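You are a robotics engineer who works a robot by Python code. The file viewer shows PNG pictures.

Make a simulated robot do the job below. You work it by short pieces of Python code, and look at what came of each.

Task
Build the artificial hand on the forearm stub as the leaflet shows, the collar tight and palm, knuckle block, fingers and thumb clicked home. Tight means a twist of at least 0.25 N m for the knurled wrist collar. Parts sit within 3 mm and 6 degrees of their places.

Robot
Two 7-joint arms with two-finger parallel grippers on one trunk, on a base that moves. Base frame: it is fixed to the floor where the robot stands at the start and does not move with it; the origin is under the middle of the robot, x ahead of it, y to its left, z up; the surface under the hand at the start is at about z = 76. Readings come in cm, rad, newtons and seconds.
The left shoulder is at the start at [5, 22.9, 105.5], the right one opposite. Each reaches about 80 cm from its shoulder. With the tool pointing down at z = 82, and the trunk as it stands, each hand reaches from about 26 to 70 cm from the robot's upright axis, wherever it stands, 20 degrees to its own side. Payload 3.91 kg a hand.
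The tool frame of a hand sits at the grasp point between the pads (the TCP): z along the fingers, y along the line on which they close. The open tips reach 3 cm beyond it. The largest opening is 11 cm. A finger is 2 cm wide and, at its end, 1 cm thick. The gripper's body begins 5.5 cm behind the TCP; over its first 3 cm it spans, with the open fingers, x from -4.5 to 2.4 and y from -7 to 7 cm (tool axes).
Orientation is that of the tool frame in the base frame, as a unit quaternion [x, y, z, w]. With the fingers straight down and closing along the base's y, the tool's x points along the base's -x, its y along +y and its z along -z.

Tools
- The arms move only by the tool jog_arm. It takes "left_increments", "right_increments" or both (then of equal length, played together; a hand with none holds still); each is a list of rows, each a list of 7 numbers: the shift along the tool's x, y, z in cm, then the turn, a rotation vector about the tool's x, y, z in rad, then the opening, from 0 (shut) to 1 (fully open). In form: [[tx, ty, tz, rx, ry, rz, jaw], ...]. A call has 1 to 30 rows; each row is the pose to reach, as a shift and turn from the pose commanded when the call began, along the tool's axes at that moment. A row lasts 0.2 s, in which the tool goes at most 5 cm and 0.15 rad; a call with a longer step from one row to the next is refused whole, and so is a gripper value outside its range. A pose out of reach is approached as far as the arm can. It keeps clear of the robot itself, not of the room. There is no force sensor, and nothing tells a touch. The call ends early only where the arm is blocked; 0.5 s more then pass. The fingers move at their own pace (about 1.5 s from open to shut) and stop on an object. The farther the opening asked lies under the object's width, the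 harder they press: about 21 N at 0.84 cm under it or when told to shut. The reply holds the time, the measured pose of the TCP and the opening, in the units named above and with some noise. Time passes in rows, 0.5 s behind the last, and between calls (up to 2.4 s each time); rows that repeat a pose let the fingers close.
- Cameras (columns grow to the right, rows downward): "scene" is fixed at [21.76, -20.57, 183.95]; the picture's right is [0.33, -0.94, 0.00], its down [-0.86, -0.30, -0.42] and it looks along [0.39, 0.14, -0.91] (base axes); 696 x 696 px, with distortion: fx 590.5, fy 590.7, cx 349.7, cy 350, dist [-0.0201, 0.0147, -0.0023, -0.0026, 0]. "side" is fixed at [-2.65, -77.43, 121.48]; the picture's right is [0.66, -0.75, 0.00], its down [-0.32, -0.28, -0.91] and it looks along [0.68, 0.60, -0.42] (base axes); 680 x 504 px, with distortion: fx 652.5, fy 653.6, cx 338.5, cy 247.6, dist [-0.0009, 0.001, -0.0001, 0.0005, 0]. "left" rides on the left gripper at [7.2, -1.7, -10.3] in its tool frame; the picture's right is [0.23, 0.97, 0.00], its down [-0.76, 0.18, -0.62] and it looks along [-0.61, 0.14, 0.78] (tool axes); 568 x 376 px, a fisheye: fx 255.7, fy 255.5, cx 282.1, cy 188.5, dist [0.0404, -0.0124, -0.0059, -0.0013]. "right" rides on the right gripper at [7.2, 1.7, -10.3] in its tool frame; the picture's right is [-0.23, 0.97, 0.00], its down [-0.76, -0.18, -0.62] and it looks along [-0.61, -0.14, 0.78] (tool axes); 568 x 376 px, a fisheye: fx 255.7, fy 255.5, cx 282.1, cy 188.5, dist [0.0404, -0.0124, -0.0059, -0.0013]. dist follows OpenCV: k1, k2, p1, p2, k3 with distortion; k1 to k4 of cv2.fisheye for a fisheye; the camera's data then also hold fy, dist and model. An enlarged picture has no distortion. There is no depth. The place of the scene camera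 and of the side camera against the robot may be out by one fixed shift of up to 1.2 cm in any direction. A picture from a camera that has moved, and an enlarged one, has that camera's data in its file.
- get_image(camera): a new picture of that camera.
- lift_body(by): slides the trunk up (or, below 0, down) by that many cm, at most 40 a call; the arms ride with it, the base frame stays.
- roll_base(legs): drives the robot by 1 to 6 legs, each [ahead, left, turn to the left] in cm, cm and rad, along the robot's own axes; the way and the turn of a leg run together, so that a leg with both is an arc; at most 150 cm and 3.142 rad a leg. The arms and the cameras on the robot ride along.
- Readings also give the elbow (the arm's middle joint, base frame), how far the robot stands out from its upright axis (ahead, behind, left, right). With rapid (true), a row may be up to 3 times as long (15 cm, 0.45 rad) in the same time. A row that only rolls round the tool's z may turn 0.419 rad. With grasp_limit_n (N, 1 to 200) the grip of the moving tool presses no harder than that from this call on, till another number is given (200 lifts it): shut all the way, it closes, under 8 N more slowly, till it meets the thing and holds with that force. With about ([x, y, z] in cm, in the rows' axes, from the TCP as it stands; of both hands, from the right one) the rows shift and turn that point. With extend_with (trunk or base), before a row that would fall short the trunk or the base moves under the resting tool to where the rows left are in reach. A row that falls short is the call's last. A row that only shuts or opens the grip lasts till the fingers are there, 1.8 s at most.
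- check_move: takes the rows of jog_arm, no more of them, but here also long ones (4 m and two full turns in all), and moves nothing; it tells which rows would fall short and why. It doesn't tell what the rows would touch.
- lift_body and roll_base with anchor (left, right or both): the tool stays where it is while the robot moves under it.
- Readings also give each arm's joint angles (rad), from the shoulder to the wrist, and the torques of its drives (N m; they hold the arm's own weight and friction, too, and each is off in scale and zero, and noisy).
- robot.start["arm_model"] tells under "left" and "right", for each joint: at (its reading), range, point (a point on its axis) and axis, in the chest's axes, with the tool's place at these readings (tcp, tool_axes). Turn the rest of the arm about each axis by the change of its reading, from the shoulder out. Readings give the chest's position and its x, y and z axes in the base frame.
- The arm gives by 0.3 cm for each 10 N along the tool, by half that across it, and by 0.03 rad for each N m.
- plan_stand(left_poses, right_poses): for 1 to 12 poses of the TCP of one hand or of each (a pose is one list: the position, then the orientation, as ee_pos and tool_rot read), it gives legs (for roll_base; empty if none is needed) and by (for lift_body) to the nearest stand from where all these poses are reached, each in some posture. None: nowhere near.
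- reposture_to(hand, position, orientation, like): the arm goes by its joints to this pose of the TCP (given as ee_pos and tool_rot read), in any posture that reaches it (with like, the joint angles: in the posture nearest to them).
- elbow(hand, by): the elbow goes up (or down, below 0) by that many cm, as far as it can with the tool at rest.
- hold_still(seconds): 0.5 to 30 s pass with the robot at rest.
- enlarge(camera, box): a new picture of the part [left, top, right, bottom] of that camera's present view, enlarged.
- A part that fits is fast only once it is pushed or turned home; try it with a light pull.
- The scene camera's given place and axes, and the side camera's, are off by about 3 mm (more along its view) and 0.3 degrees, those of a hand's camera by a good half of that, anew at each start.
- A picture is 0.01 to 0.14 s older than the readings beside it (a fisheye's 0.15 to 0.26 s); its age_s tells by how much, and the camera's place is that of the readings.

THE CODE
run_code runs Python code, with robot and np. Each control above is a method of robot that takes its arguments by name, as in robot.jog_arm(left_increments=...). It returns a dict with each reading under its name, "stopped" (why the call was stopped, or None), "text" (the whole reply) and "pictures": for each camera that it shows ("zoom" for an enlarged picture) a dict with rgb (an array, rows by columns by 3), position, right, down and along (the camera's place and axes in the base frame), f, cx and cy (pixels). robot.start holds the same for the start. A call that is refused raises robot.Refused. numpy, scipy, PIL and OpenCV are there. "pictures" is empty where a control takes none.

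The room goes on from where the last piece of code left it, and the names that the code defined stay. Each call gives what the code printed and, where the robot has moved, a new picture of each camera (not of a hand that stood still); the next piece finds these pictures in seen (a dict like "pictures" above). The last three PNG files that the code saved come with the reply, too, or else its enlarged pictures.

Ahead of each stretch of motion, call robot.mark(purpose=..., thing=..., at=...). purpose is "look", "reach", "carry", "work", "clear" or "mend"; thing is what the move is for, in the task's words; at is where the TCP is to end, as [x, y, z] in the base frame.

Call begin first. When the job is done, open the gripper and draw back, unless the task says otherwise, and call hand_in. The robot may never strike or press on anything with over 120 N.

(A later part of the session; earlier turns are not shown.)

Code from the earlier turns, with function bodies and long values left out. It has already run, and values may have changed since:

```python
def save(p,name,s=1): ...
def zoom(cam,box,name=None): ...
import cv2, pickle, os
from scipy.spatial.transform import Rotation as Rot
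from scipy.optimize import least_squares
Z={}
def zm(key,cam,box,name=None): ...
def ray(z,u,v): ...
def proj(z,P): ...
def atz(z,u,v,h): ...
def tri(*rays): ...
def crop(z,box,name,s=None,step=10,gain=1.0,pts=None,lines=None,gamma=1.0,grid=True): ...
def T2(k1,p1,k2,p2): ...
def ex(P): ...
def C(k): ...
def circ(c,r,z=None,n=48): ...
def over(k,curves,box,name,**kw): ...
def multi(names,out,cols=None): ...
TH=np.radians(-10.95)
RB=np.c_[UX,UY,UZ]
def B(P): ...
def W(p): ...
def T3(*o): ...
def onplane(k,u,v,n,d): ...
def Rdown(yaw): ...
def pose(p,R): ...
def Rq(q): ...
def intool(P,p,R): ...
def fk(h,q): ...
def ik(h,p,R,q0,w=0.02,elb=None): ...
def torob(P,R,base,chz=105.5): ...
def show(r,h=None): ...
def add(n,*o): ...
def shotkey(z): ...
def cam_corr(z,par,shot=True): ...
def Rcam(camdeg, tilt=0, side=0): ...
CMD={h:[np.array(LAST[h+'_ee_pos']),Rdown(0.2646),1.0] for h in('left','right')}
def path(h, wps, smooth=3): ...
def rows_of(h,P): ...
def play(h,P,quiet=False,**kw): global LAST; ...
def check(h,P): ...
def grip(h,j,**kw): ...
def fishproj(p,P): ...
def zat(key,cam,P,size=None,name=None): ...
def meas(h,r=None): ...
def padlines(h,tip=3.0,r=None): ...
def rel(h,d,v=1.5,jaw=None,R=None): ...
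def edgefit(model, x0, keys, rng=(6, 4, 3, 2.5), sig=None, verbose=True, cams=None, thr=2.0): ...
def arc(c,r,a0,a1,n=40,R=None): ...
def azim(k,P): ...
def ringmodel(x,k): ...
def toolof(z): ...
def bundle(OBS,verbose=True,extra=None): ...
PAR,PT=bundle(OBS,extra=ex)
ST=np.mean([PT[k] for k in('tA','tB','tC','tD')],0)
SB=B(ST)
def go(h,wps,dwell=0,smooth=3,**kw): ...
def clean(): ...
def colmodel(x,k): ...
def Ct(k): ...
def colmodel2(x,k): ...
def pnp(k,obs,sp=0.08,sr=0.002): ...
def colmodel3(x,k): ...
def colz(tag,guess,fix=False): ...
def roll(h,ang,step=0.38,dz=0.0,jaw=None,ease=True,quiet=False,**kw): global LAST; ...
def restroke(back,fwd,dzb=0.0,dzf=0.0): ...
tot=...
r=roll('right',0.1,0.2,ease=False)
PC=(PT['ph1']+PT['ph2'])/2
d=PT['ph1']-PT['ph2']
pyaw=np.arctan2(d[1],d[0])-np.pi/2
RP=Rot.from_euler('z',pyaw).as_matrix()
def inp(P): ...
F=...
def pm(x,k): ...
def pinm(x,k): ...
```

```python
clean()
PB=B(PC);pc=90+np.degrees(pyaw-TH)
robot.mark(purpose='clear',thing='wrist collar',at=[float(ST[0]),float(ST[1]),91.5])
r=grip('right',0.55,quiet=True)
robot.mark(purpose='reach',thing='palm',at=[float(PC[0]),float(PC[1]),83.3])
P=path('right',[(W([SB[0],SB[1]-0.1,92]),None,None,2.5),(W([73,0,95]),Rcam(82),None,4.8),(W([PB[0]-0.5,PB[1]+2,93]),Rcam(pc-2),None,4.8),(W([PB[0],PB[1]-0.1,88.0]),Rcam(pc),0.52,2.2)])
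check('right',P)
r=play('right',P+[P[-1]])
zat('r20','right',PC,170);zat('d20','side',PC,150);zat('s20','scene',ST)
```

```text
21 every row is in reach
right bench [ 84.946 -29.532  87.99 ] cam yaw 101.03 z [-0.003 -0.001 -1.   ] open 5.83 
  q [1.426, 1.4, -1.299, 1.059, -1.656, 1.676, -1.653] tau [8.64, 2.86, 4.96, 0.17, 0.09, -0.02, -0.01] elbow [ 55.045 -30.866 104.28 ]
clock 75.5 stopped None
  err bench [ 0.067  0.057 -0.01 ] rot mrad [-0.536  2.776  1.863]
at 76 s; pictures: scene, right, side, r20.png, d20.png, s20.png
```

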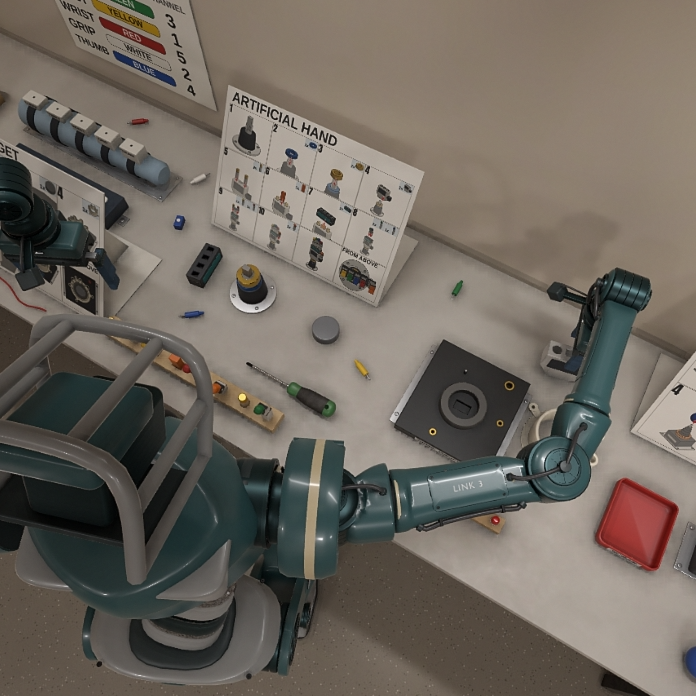

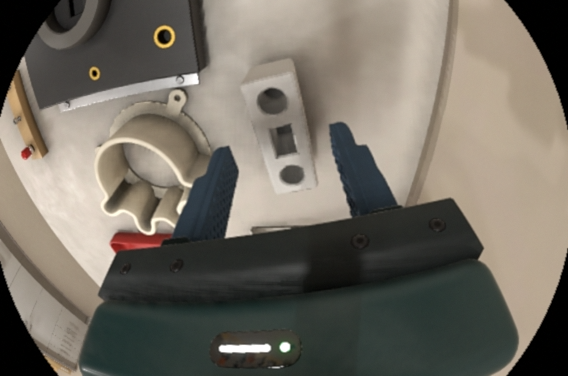

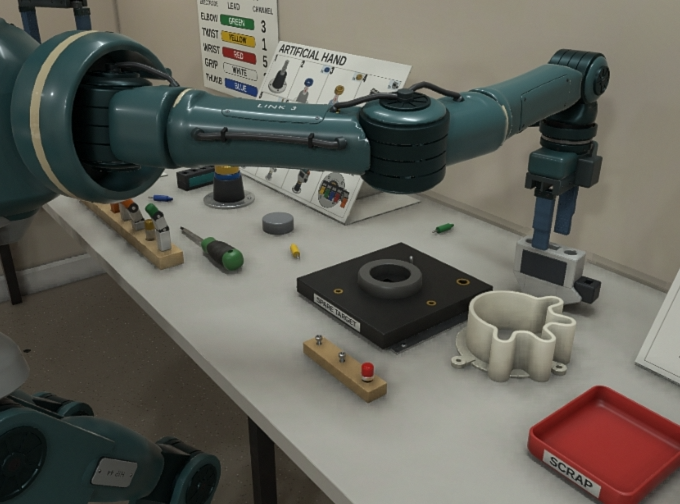

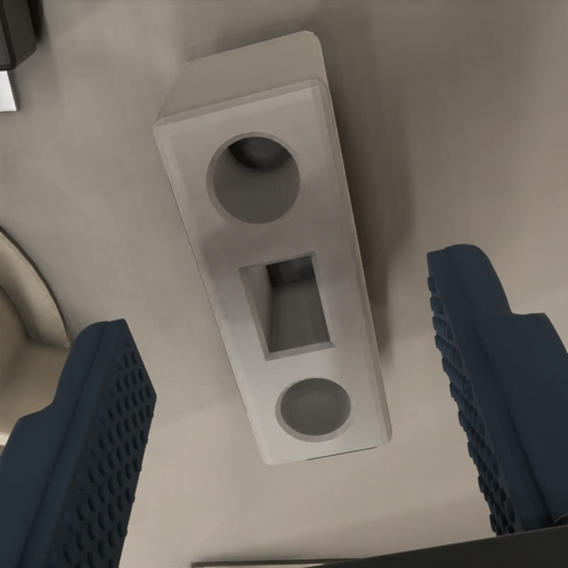

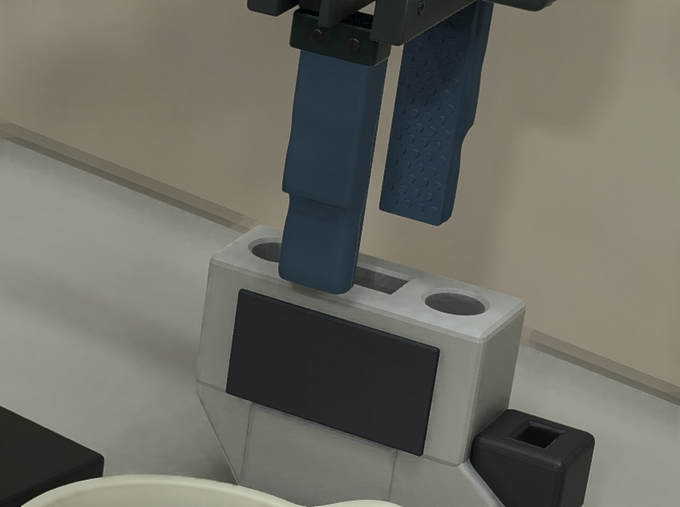

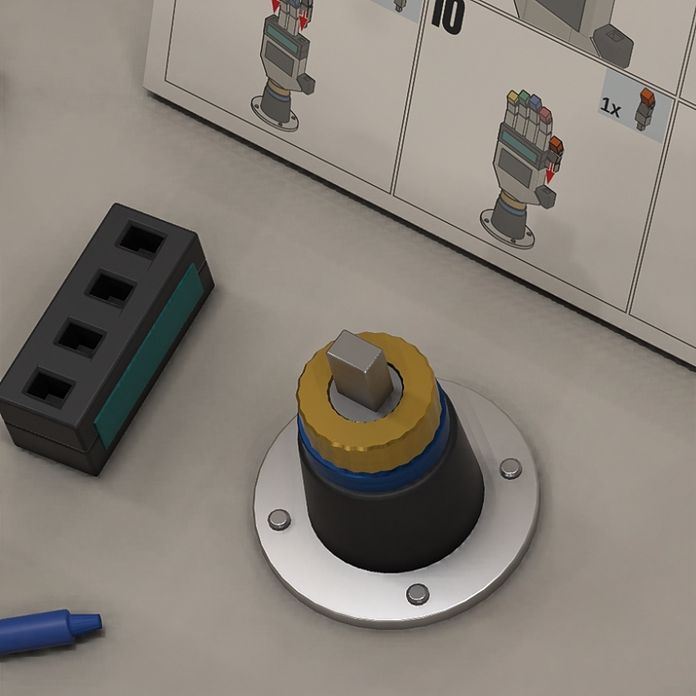

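```python
clean()
def seg(a,b,n=20): return np.linspace(np.array(a,float),np.array(b,float),n)
def place(L,p,R): return [p+l@R.T for l in L]
def palmtop(x,k):
    p=W(x[:3]);R=RB@Rot.from_euler('z',x[3],degrees=True).as_matrix()
    L=[arc([0,s*2.8,0],x[4],0,360,60) for s in(-1,1)]
    a,b=x[5],x[6]
    L+=[seg([-a,-b*.8,0],[-a,b*.8,0]),seg([a,-b*.8,0],[a,b*.8,0]),seg([-a*.8,b,0],[a*.8,b,0]),seg([-a*.8,-b,0],[a*.8,-b,0])]
    return place(L,p,R)
x=edgefit(palmtop,[*PB,10.92,0.97,0.8,1.17],['r20'],rng=(6,3,2),sig=[1,1,.05,1,.05,.05,.05],thr=1)
print('in tool',intool(W(x[:3]),*toolof(Z['r20'])),'vs stored',x[:3]-PB)
over('r20',palmtop(x,'r20'),[130,20,420,480],'m1.png',s=2,grid=False)
over('d20',padlines('right'),[250,100,500,330],'m2.png',s=3,grid=False,gamma=.7)
```

```text
fit [ 84.944 -29.367  84.281  10.122   0.89    0.78    1.21 ] median px 0.57 n 139
in tool [-0.146  0.035  3.889] vs stored [0.065 0.122 0.143]
at 76 s; pictures: m1.png, m2.png
```

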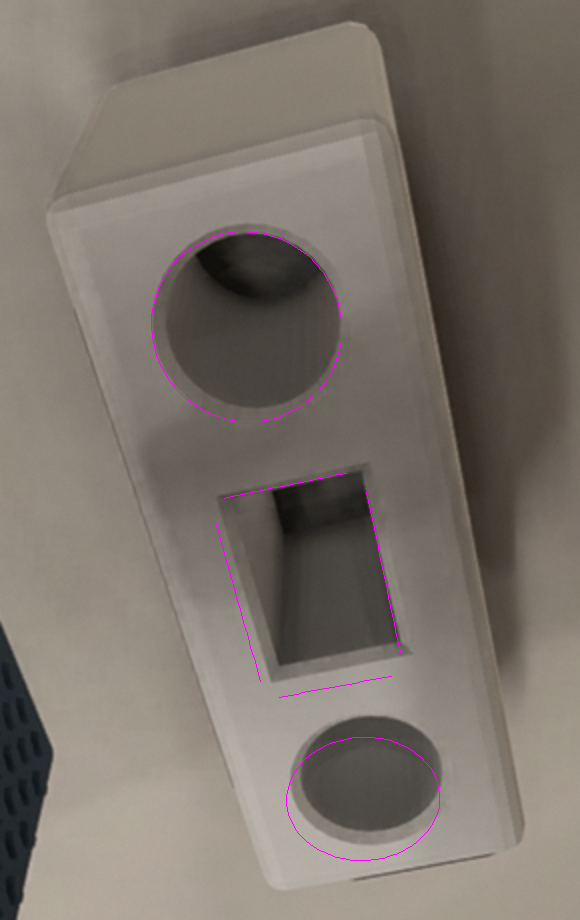

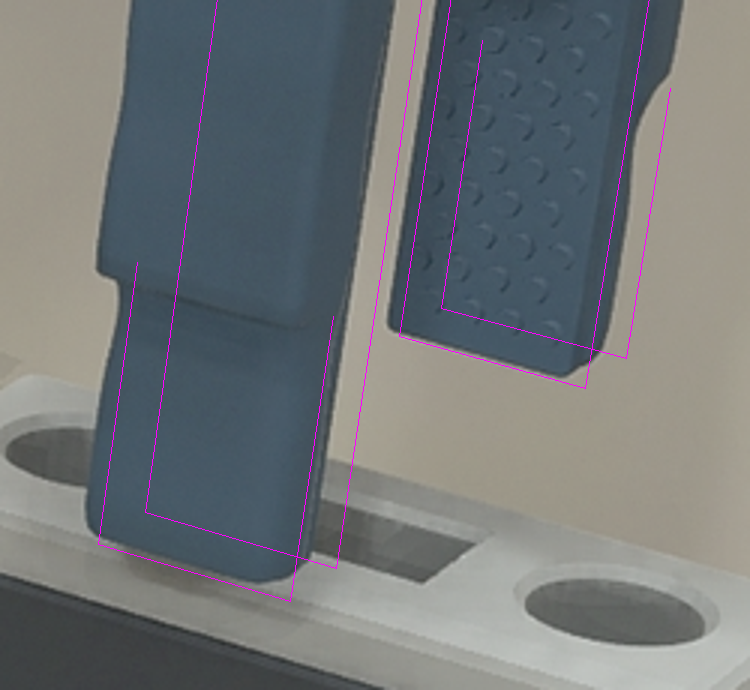

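```python
clean()
def Robj(x):
    # x[3]=yaw about z (bench, deg), x[4]=tilt about bench a, x[5]=tilt about bench b
    return RB@Rot.from_rotvec(np.radians([x[4],x[5],0])).as_matrix()@Rot.from_euler('z',x[3],degrees=True).as_matrix()
def ptfit(obs,x0,sig,cams=None,verbose=True):
    cams=cams or {};cs={k:cams.get(k) or C(k) for k in {o[0] for o in obs}}
    x0=np.array(x0,float)
    def res(x):
        p=W(x[:3]);R=Robj(x)
        return np.r_[np.concatenate([proj(cs[k],p+R@np.array(P,float))-[u,v] for k,P,u,v in obs]),(x-x0)/np.array(sig)]
    s=least_squares(res,x0,x_scale='jac',loss='soft_l1',f_scale=1.5)
    if verbose: print('ptfit',s.x,'res',np.round(s.fun[:-6],1))
    return s.x
SL={'FL':[-.8,1.17,0],'BL':[.8,1.17,0],'BR':[.8,-1.17,0],'FR':[-.8,-1.17,0],'H1':[0,2.8,0],'H2':[0,-2.8,0]}
x=ptfit([('r20',SL['FL'],239,267.5),('r20',SL['BL'],315.5,251.5),('r20',SL['BR'],335.5,346.5),('r20',SL['FR'],265.5,361),('r20',SL['H1'],253.7,179.5),('r20',SL['H2'],313.5,411)],[*PB,10.92,0,0],[1,1,1,2,.1,.1])
p,R=toolof(Z['r20']);print('in tool',intool(W(x[:3]),p,R),'tool yaw',np.degrees(np.arctan2((RB.T@R)[1,0],(RB.T@R)[0,0])),B(p))
```

```text
ptfit [ 85.007 -29.424  83.876  10.678   0.009   0.003] res [-0.9 -0.9 -1.5 -1.4 -0.2  0.5 -0.1 -0.2  2.3  1.3  1.3  0.6]
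in tool [-0.213  0.087  4.295] tool yaw 100.94152969954133 [ 84.893 -29.231  88.171]
at 76 s; pictures: none, as the robot has not moved
```

```python
clean()
r=go('right',[rel('right',[-0.08,-0.08,83.35-88.0],1.8,0.45)])
r=grip('right',0.0)
zat('r21','right',PC,210,'r21.png');zat('d21','side',PC-[0,0,3],130,name='d21.png')
```

```text
right bench [ 84.739 -29.674  83.35 ] cam yaw 100.95 z [-0.003 -0.001 -1.   ] open 4.99 
  q [1.318, 1.405, -1.335, 1.066, -1.6, 1.541, -1.648] tau [8.33, 4.64, 5.02, -0.24, 0.07, 0.09, -0.02] elbow [ 54.913 -30.973 103.36 ]
clock 77.1 stopped None
  err bench [-0.06  -0.005  0.   ] rot mrad [-0.537  2.777  0.45 ]
right bench [ 84.739 -29.674  83.37 ] cam yaw 100.95 z [-0.001 -0.002 -1.   ] open 3.37 
  q [1.318, 1.407, -1.333, 1.068, -1.6, 1.541, -1.648] tau [8.12, 4.57, 4.81, -0.37, 0.07, 0.06, -0.06] elbow [ 54.913 -30.973 103.36 ]
clock 77.9 stopped None
  err bench [-0.06  -0.005  0.02 ] rot mrad [-1.657  1.12   0.45 ]
at 78 s; pictures: scene, right, side, r21.png, d21.png
```

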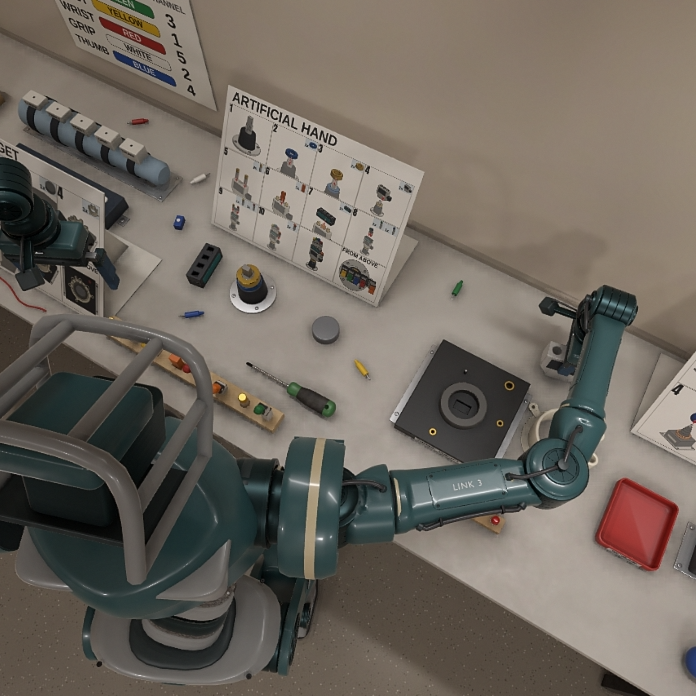

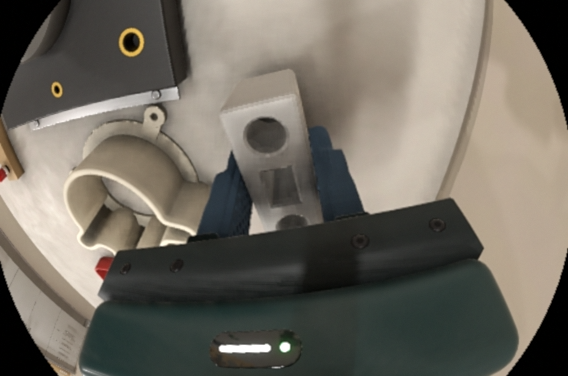

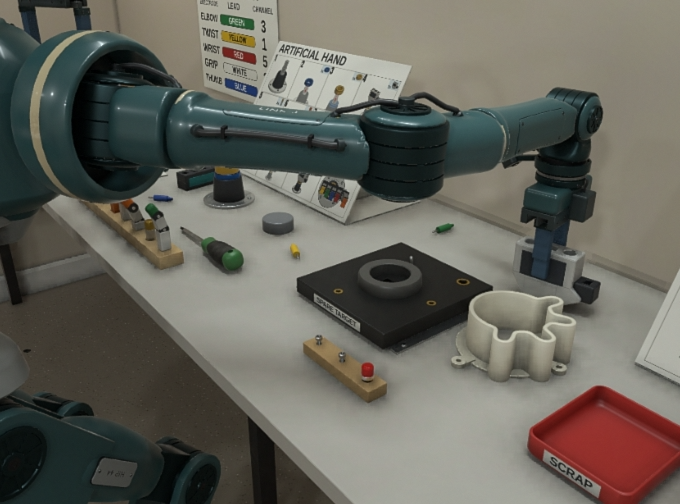

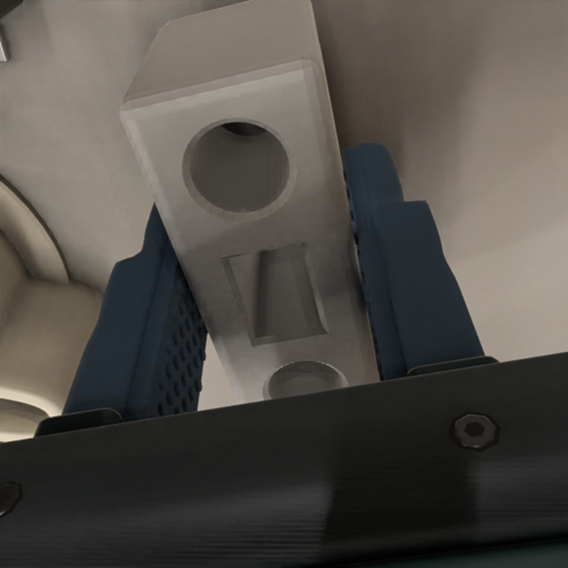

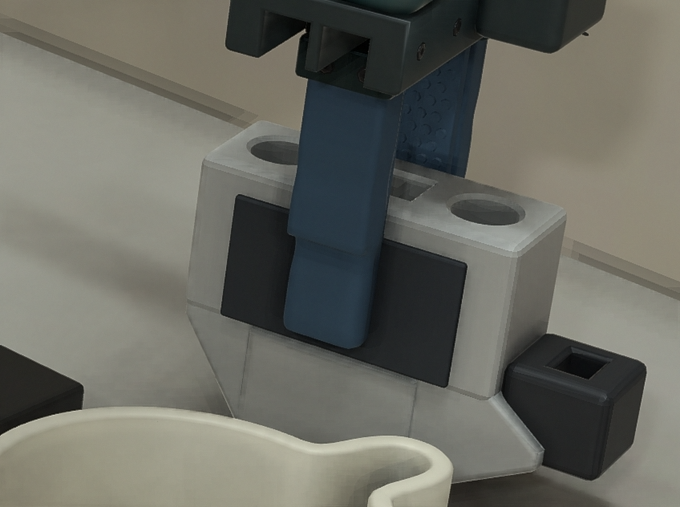

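```python
clean()
robot.mark(purpose='carry',thing='palm',at=[float(ST[0]),float(ST[1]),91.0])
P=path('right',[(W([PB[0]-0.3,PB[1],91]),None,None,2.3),(W([73,-2,96.5]),Rcam(95),None,4.5),(W([SB[0],SB[1]-3,96.5]),Rcam(90),None,4.2),(W([SB[0]-0.1,SB[1]-0.15,94.0]),Rcam(90),None,1.5)])
check('right',P)
r=play('right',P+[P[-1]]*2)
zat('r22','right',ST+[0,0,4],200,'r22.png');zat('d22','side',ST+[0,0,3],name='d22.png');zat('s22','scene',ST+[0,0,3],name='s22.png')
```

```text
23 every row is in reach
right bench [68.767 32.718 94.06 ] cam yaw 90.24 z [-0.001 -0.002 -1.   ] open 3.37 
  q [1.649, 0.182, -1.436, 1.211, -1.55, 1.738, -0.08] tau [17.75, 0.85, 5.49, -0.45, 0.03, 0.06, -0.01] elbow [ 64.396   3.455 107.77 ]
clock 83.0 stopped None
  err bench [-0.059  0.023  0.06 ] rot mrad [-1.543  1.273  4.16 ]
at 83 s; pictures: scene, right, side, r22.png, d22.png, s22.png
```

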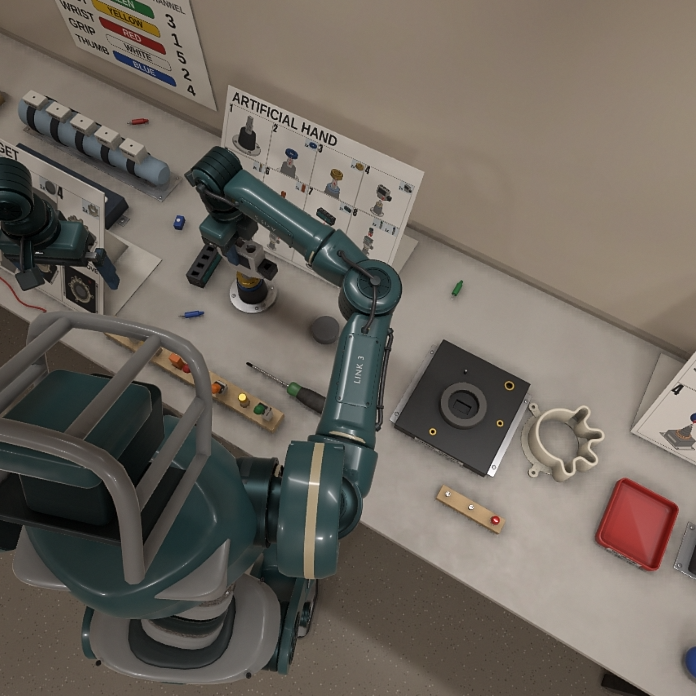

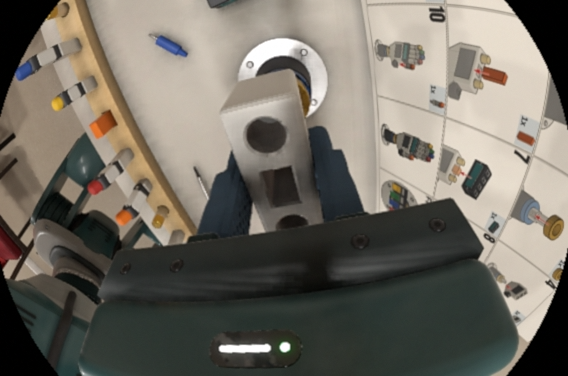

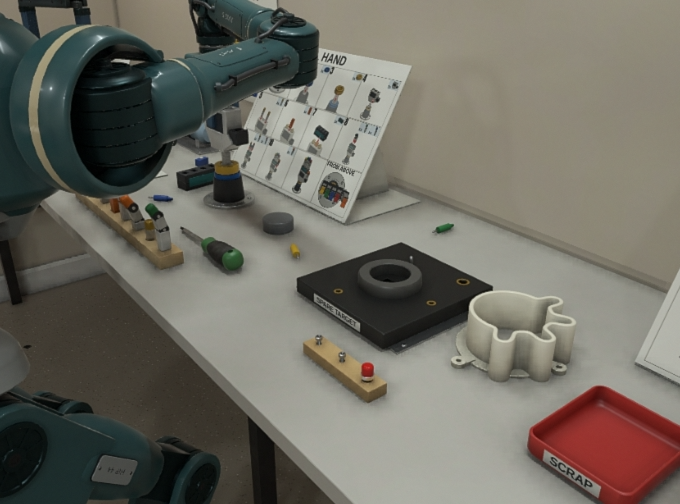

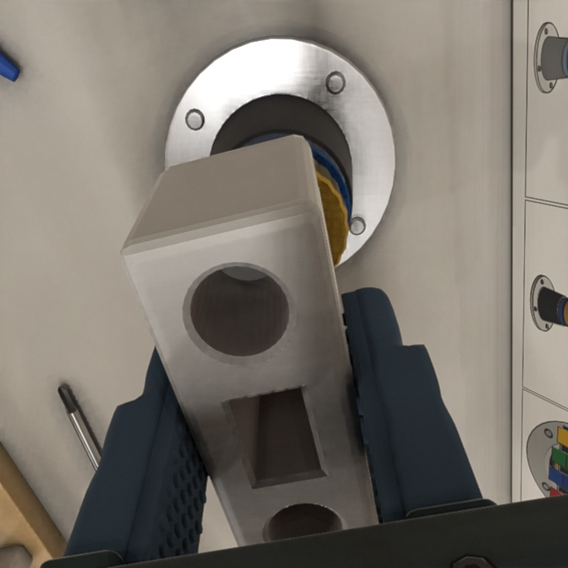

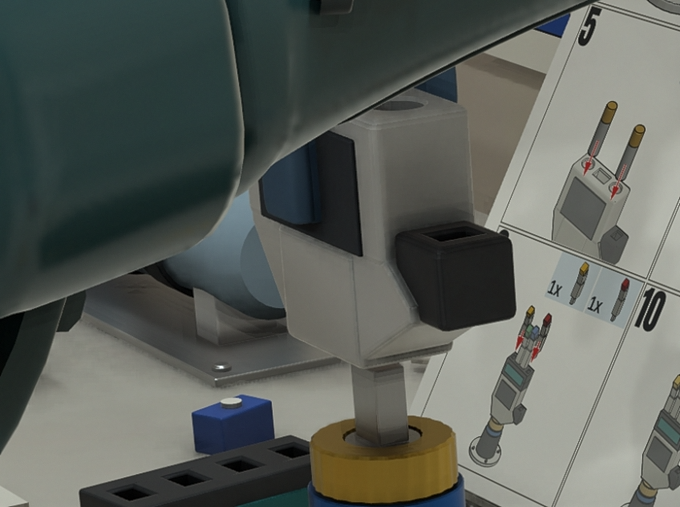

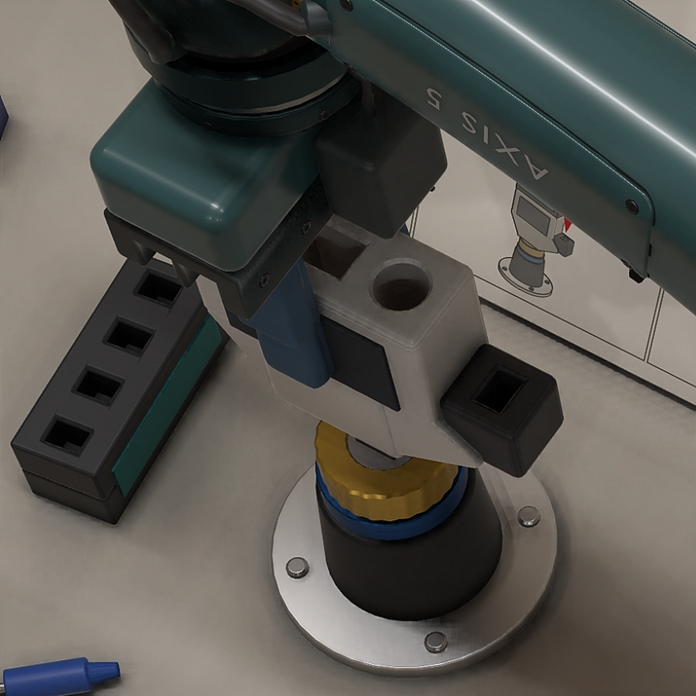

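```python
clean()
def rect(c,u,v): 
    c,u,v=map(lambda a:np.array(a,float),(c,u,v));return np.array([c-u-v,c+u-v,c+u+v,c-u+v,c-u-v])
def boxl(x0,x1,y0,y1,z0,z1):
    L=[np.array([[x0,y0,z],[x1,y0,z],[x1,y1,z],[x0,y1,z],[x0,y0,z]]) for z in(z0,z1)]
    return L+[np.array([[x,y,z0],[x,y,z1]]) for x in(x0,x1) for y in(y0,y1)]
PALM=boxl(-1.6,1.6,-4.3,4.3,0,-4.6)+[rect([0,0,-8.2],[1.6,0,0],[0,2.4,0]),rect([-1.78,0,-2.6],[0,3.2,0],[0,0,1.8]),rect([0,0,0],[.8,0,0],[0,1.17,0]),
   rect([0,-5.8,-3.4],[.78,0,0],[0,.58,0]),rect([0,-7.2,-4.7],[1.4,0,0],[0,0,1.3])]+[circ([0,s*2.8,0],0.97) for s in(-1,1)]
def pl(L,x): return place(L,W(x[:3]),Robj(x))
x0=[*PB,10.92,0,0]
over('s_palm',pl(PALM,x0),[150,215,560,500],'a.png',s=2,grid=False,gamma=.8)
over('d_palm',pl(PALM,x0),[80,30,640,480],'b.png',s=1,grid=False,gamma=.8)
multi(['a.png','b.png'],'m1.png')
x1=[SB[0],SB[1],94.85,0,0,0]
over('s22',pl(PALM,x1),[240,200,580,500],'a.png',s=3,step=20,gamma=.7)
os.rename('a.png','m2.png')
over('d22',pl(PALM,x1),[240,80,540,400],'m3.png',s=3,step=20,gamma=.7)
```

```text
at 83 s; pictures: m1.png, m2.png, m3.png
```

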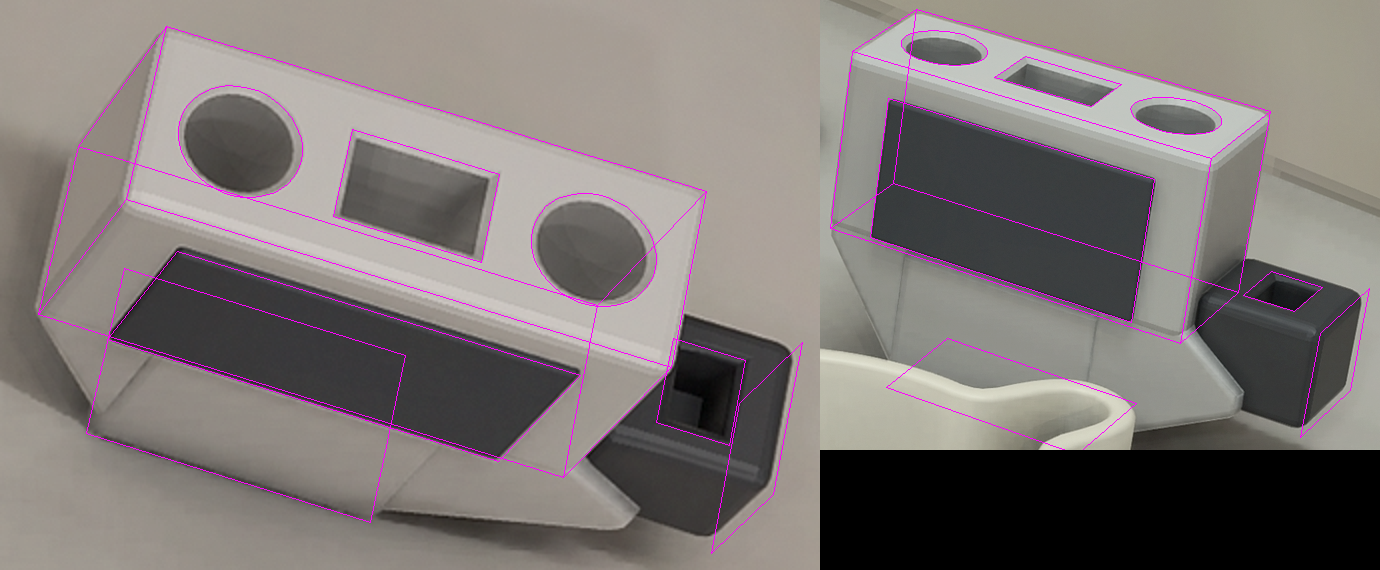

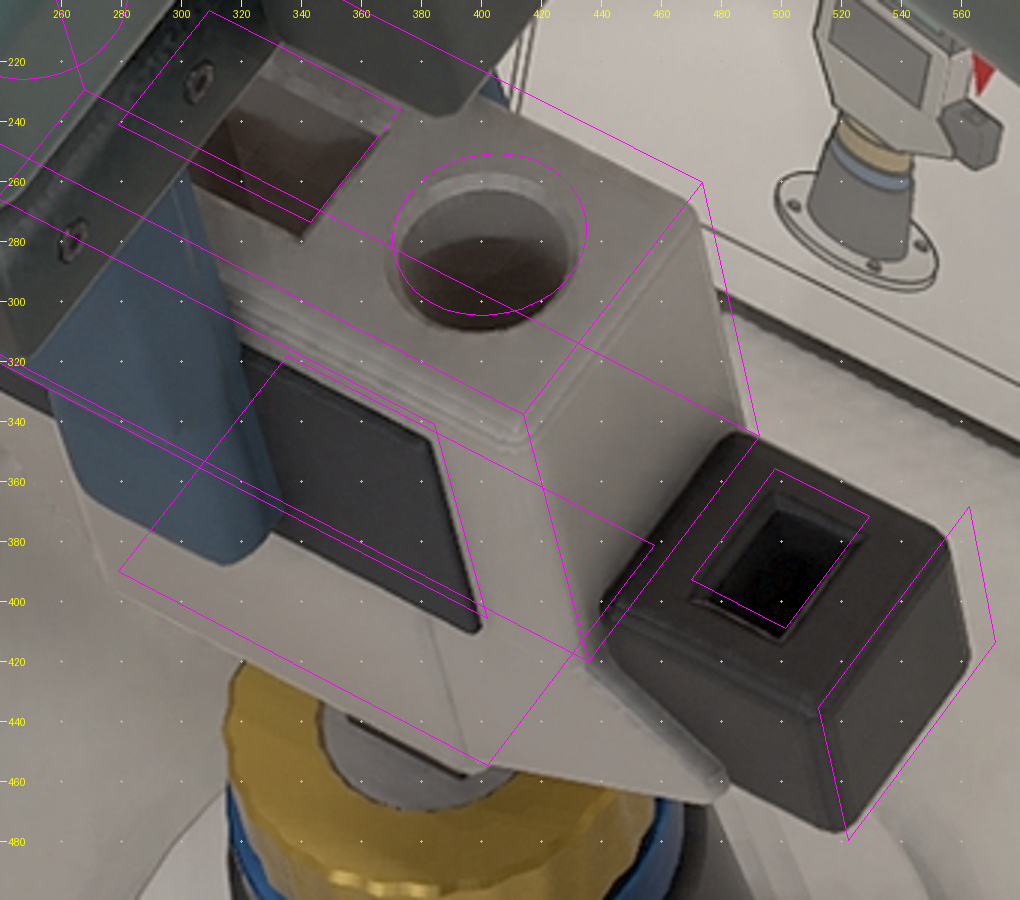

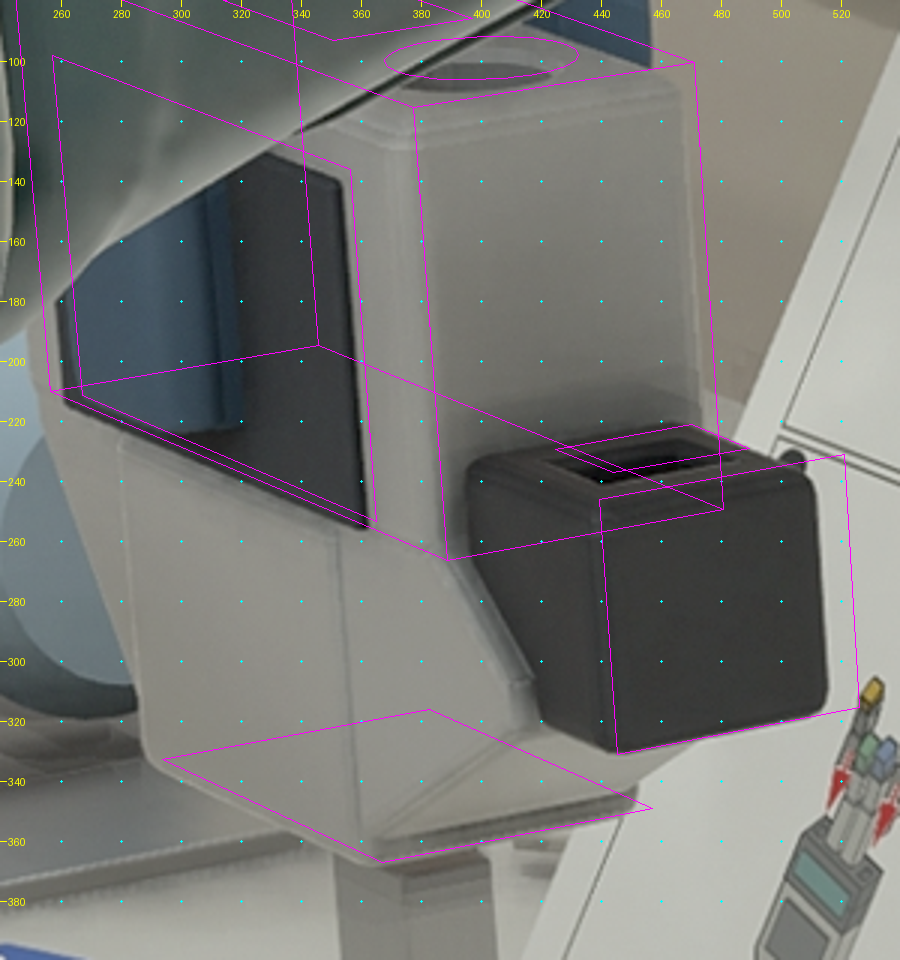

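```python
clean()
PT['fs4']=PT['fs1']+PT['fs3']-PT['fs2']
pnp('r22',[(PT['fs1'],195.5,120.5),(PT['fs4'],335.5,83.5),(PT['fs3'],357,226.5),(PT['sdtip'],63,385)])
TS={'FL':[-.76,-5.22,-3.42],'FR':[-.76,-6.38,-3.42],'BR':[.8,-6.38,-3.42],'BL':[.8,-5.22,-3.42]}
PD={'TR':[-1.76,-3.17,-.82],'BR':[-1.76,-3.18,-4.37],'BL':[-1.76,3.17,-4.37],'TL':[-1.76,3.17,-.82]}
of=[('s22',TS['FL'],469,400),('s22',TS['FR'],499.5,414.5),('s22',TS['BR'],527,378),('s22',TS['BL'],496,363),('s22',SL['H2'],400.7,283.7),('s22',SL['FR'],340.5,279.5),('s22',PD['TR'],382.5,346),('s22',PD['BR'],399.5,410.5),
 ('d22',PD['TR'],353,139.5),('d22',PD['BR'],361.5,256.5),('d22',PD['BL'],260.5,214),('d22',TS['FL'],421,233),('d22',TS['FR'],440,241),('d22',TS['BL'],465,225),('d22',TS['BR'],485,233)]
oh=[('r22',SL['FL'],223,402),('r22',SL['BL'],305,385),('r22',SL['BR'],328,477),('r22',SL['FR'],253,490),('r22',SL['H1'],236.5,310)]
for o in(of,oh,of+oh):
    x=ptfit(o,x1,[1,1,1,2,.6,.6]);print('  bottom - stub',B(W(x[:3])+Robj(x)@[0,0,-8.2])-SB)
over('r22',pl(PALM,x),[100,100,400,560],'m1.png',s=2,step=20,gamma=.8)
```

```text
pnp [ 0.025 -0.027  0.127] [-1.615  1.576 -1.146] [ 1.1 -0.4  0.4  0.5  0.3 -0.8 -2.2  1.6]
ptfit [68.734 32.817 94.776  0.404 -0.025  0.581] res [-0.7 -1.3  0.4  0.3  0.7 -0.2  0.2 -1.2  0.  -0.   0.3  0.5 -0.4  0.6 -0.2  0.6 -0.9 -0.2 -1.5 -1.1  0.8  0.1 -0.3  0.2  0.1  0.   0.8  0.6  0.4  0.3]
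  bottom - stub [-0.276 -0.031  0.661]
ptfit [68.81  32.993 95.266  0.501 -0.024 -0.078] res [-2.8 -1.4 -0.2 -1.4  0.7  0.1 -0.   0.5  1.1  3.3]
  bottom - stub [-0.106  0.144  1.15 ]
ptfit [68.732 32.74  94.871  0.131  0.659  0.428] res [-0.3 -0.9  0.8  1.1  1.2  0.5  0.8 -0.9  1.6  0.2  1.8  0.3  0.7  0.9 -0.1  0.  -0.6 -1.4 -1.5 -2.7  1.4 -3.9 -0.4 -0.5 -0.  -0.2  0.8 -0.2  0.4 -0.  -1.3
 -1.5 -1.8 -0.9 -2.4 -3.5 -0.4 -3.5  2.7  7.3]
  bottom - stub [-0.255 -0.01   0.756]
at 83 s; pictures: m1.png
```

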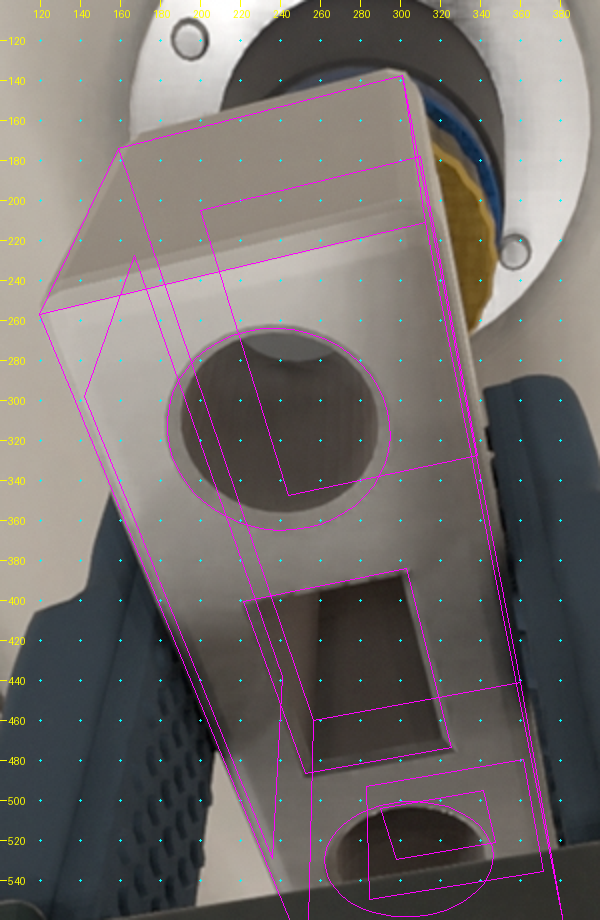

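```python
clean()
def turn(h,yaw=0,ra=0,rb=0): return Rot.from_rotvec(RB@np.radians([ra,rb,yaw])).as_matrix()@CMD[h][1]
r=go('right',[rel('right',[0.2,0.02,-0.45],0.25,R=turn('right',-0.3))],smooth=1,dwell=1)
zat('d23','side',ST+[0,0,3],name='a.png');zat('s23','scene',ST+[0,0,3],name='a.png');os.remove('a.png')
def palmedges(x,k):
    L=[seg([-1.78,-3.19,-1.1],[-1.78,-3.19,-4.1]),seg([-1.78,-3.0,-4.38],[-1.78,-1.6,-4.38])]
    if k[0]=='d': L+=[seg([-1.78,3.19,-3.6],[-1.78,3.19,-4.2],8),seg([-1.78,3.0,-4.38],[-1.78,1.3,-4.38]),seg([1.55,-4.25,-.5],[1.55,-4.25,-3]),seg([-1.55,2.35,-6.8],[-1.55,2.35,-7.9],10),seg([-1.55,2,-8.15],[-1.55,-2,-8.15])]
    else: L+=[arc([0,-2.8,0],0.96,150,300),seg([-1.55,1,-8.15],[-1.55,-2,-8.15]),seg([1.55,-2.6,-.05],[1.55,-4,-.05]),seg([1.55,-4.25,-.5],[1.55,-4.25,-3])]
    return pl(L,x)
xa=edgefit(palmedges,[SB[0]-.2,SB[1],94.78,0.3,0,0],['s22','d22'],rng=(4,3,2),sig=[1,1,1,1,.3,.3])
xb=edgefit(palmedges,[SB[0],SB[1],94.33,0,0,0],['s23','d23'],rng=(4,3,2),sig=[1,1,1,1,.3,.3])
for x in(xa,xb): print('  bottom - stub',B(W(x[:3])+Robj(x)@[0,0,-8.2])-SB)
over('s23',palmedges(xb,'s23'),[240,200,580,500],'m2.png',s=3,grid=False,gamma=.7)
over('d23',palmedges(xb,'d23'),[240,80,540,400],'m3.png',s=3,grid=False,gamma=.7)
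```

```text
right bench [68.887 32.833 93.57 ] cam yaw 89.67 z [ 0.  0. -1.] open 3.37 
  q [1.644, 0.182, -1.44, 1.208, -1.555, 1.73, -0.075] tau [16.95, 0.37, 5.39, -0.93, 0.04, 0.06, -0.08] elbow [ 64.402   3.426 107.92 ]
clock 83.8 stopped None
  err bench [-0.139  0.118  0.02 ] rot mrad [ 0.     0.    -0.595]
fit [68.76  32.792 94.747  0.848  0.205  0.725] median px 0.48 n 259
fit [68.869 32.866 94.384  0.392  0.303  0.672] median px 0.46 n 256
  bottom - stub [-0.27  -0.023  0.632]
  bottom - stub [-0.154  0.065  0.269]
at 84 s; pictures: scene, right, side, m2.png, m3.png
```

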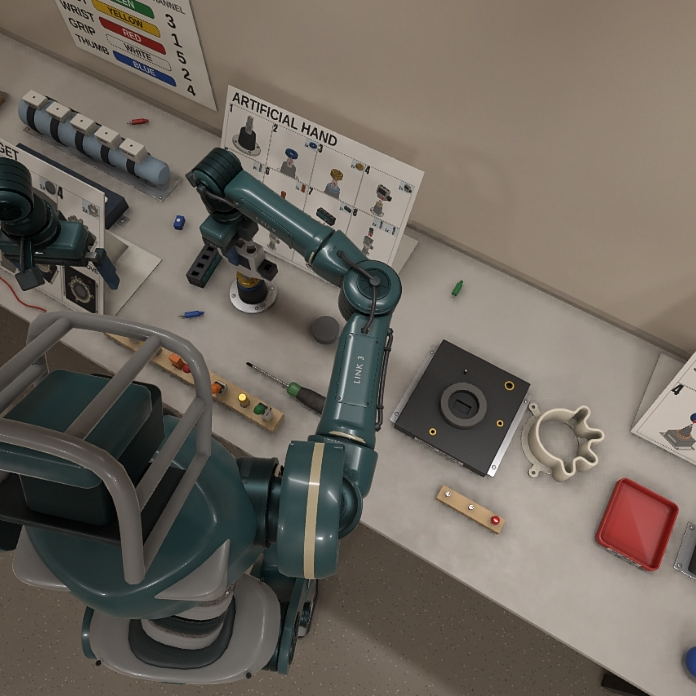

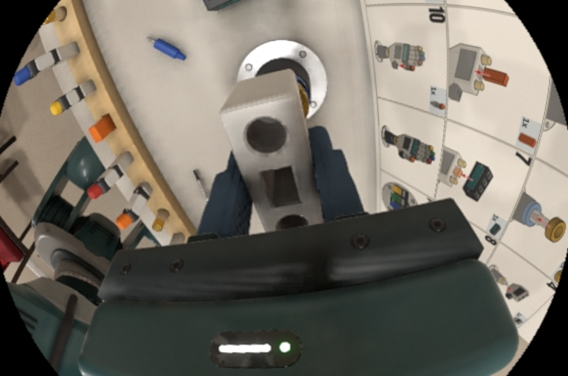

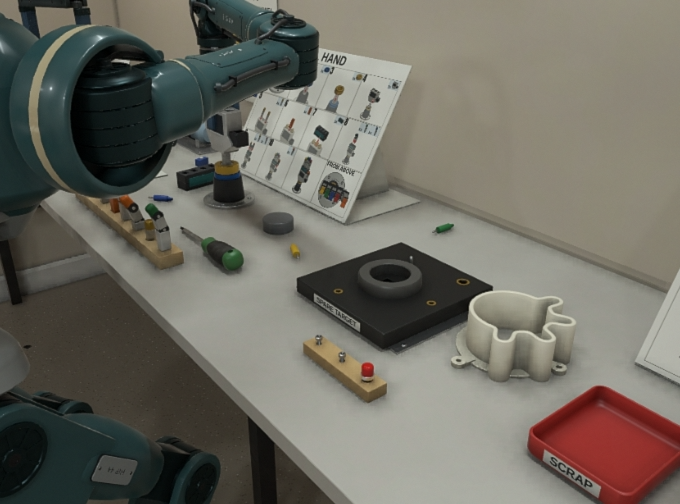

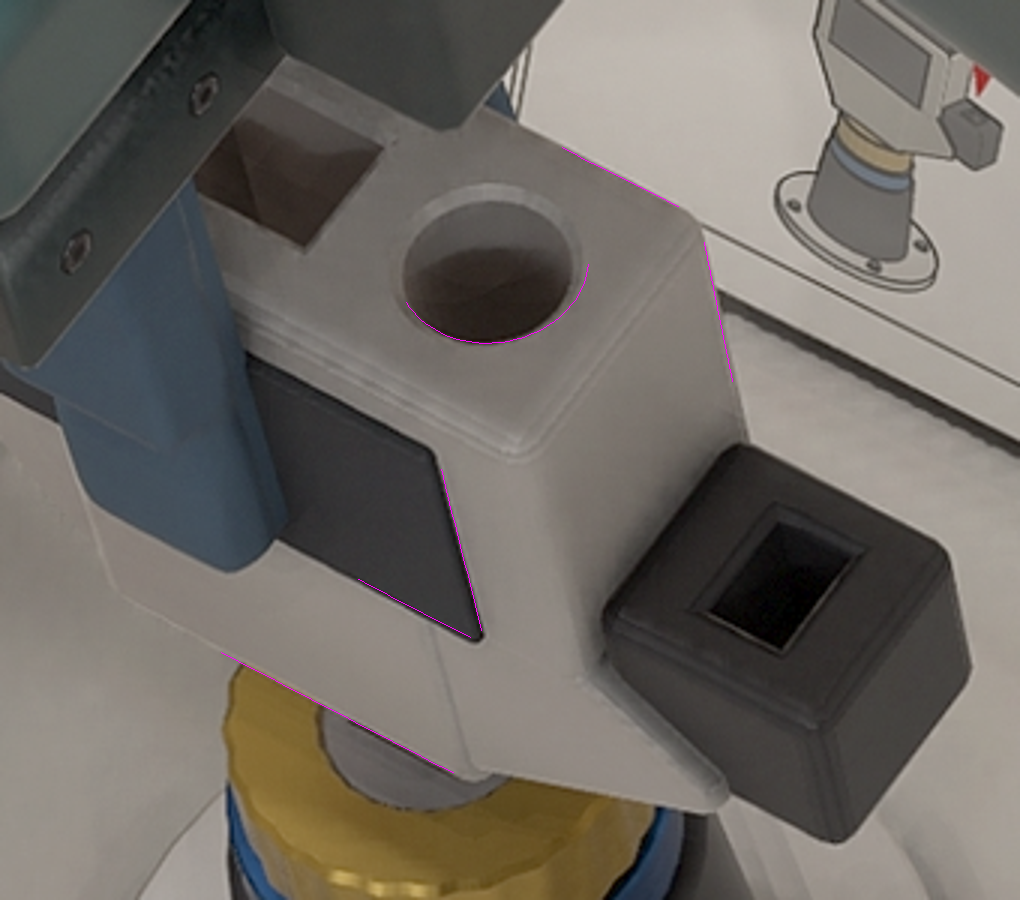

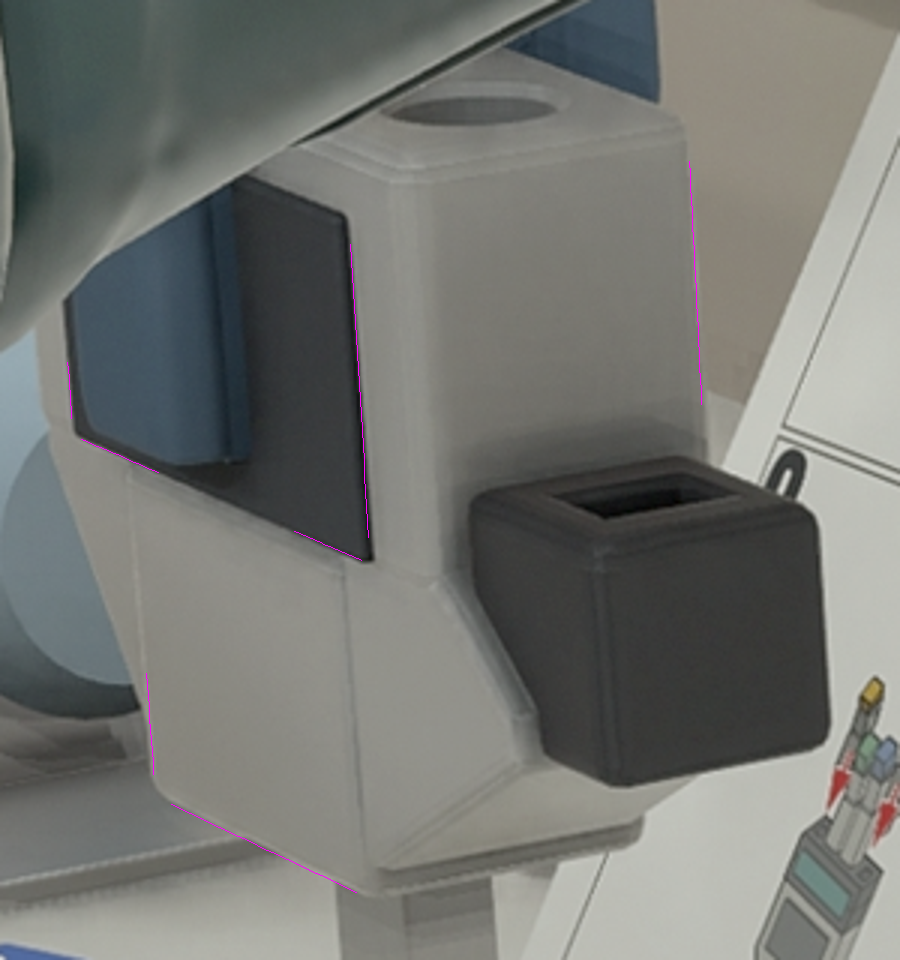

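```python
clean()
r=go('right',[rel('right',[0.14,-0.06,-0.1],0.1),rel('right',[0.14,-0.06,-1.1],0.3)],smooth=1)
def palmfit(tag,z):
    zat('d'+tag,'side',ST+[0,0,2],name='a.png');zat('s'+tag,'scene',ST+[0,0,3],name='a.png');os.remove('a.png')
    x=edgefit(palmedges,[SB[0],SB[1],z,0,0,0.5],['s'+tag,'d'+tag],rng=(8,5,3,2),sig=[1,1,1,1,.3,.3])
    print('  bottom - stub',B(W(x[:3])+Robj(x)@[0,0,-8.2])-SB)
    over('s'+tag,palmedges(x,'s'+tag),[240,200,580,540],'a.png',s=2,grid=False,gamma=.7)
    over('d'+tag,palmedges(x,'d'+tag),[240,80,540,450],'b.png',s=2,grid=False,gamma=.7)
    multi(['a.png','b.png'],'m1.png');return x
x=palmfit('24',93.3)
```

```text
right bench [69.025 32.809 92.48 ] cam yaw 89.5 z [-0.004  0.001 -1.   ] open 3.37 
  q [1.625, 0.185, -1.447, 1.21, -1.562, 1.716, -0.082] tau [17.76, 1.57, 5.02, -1.18, -0.55, -0.11, 0.01] elbow [ 64.533   3.329 107.43 ]
clock 85.3 stopped None
  err bench [-0.142  0.154  0.03 ] rot mrad [ 1.014  4.356 -3.41 ]
fit [69.01  32.78  93.329  0.314  0.294  1.072] median px 0.48 n 260
  bottom - stub [-0.07  -0.023 -0.785]
at 85 s; pictures: scene, right, side, m1.png
```

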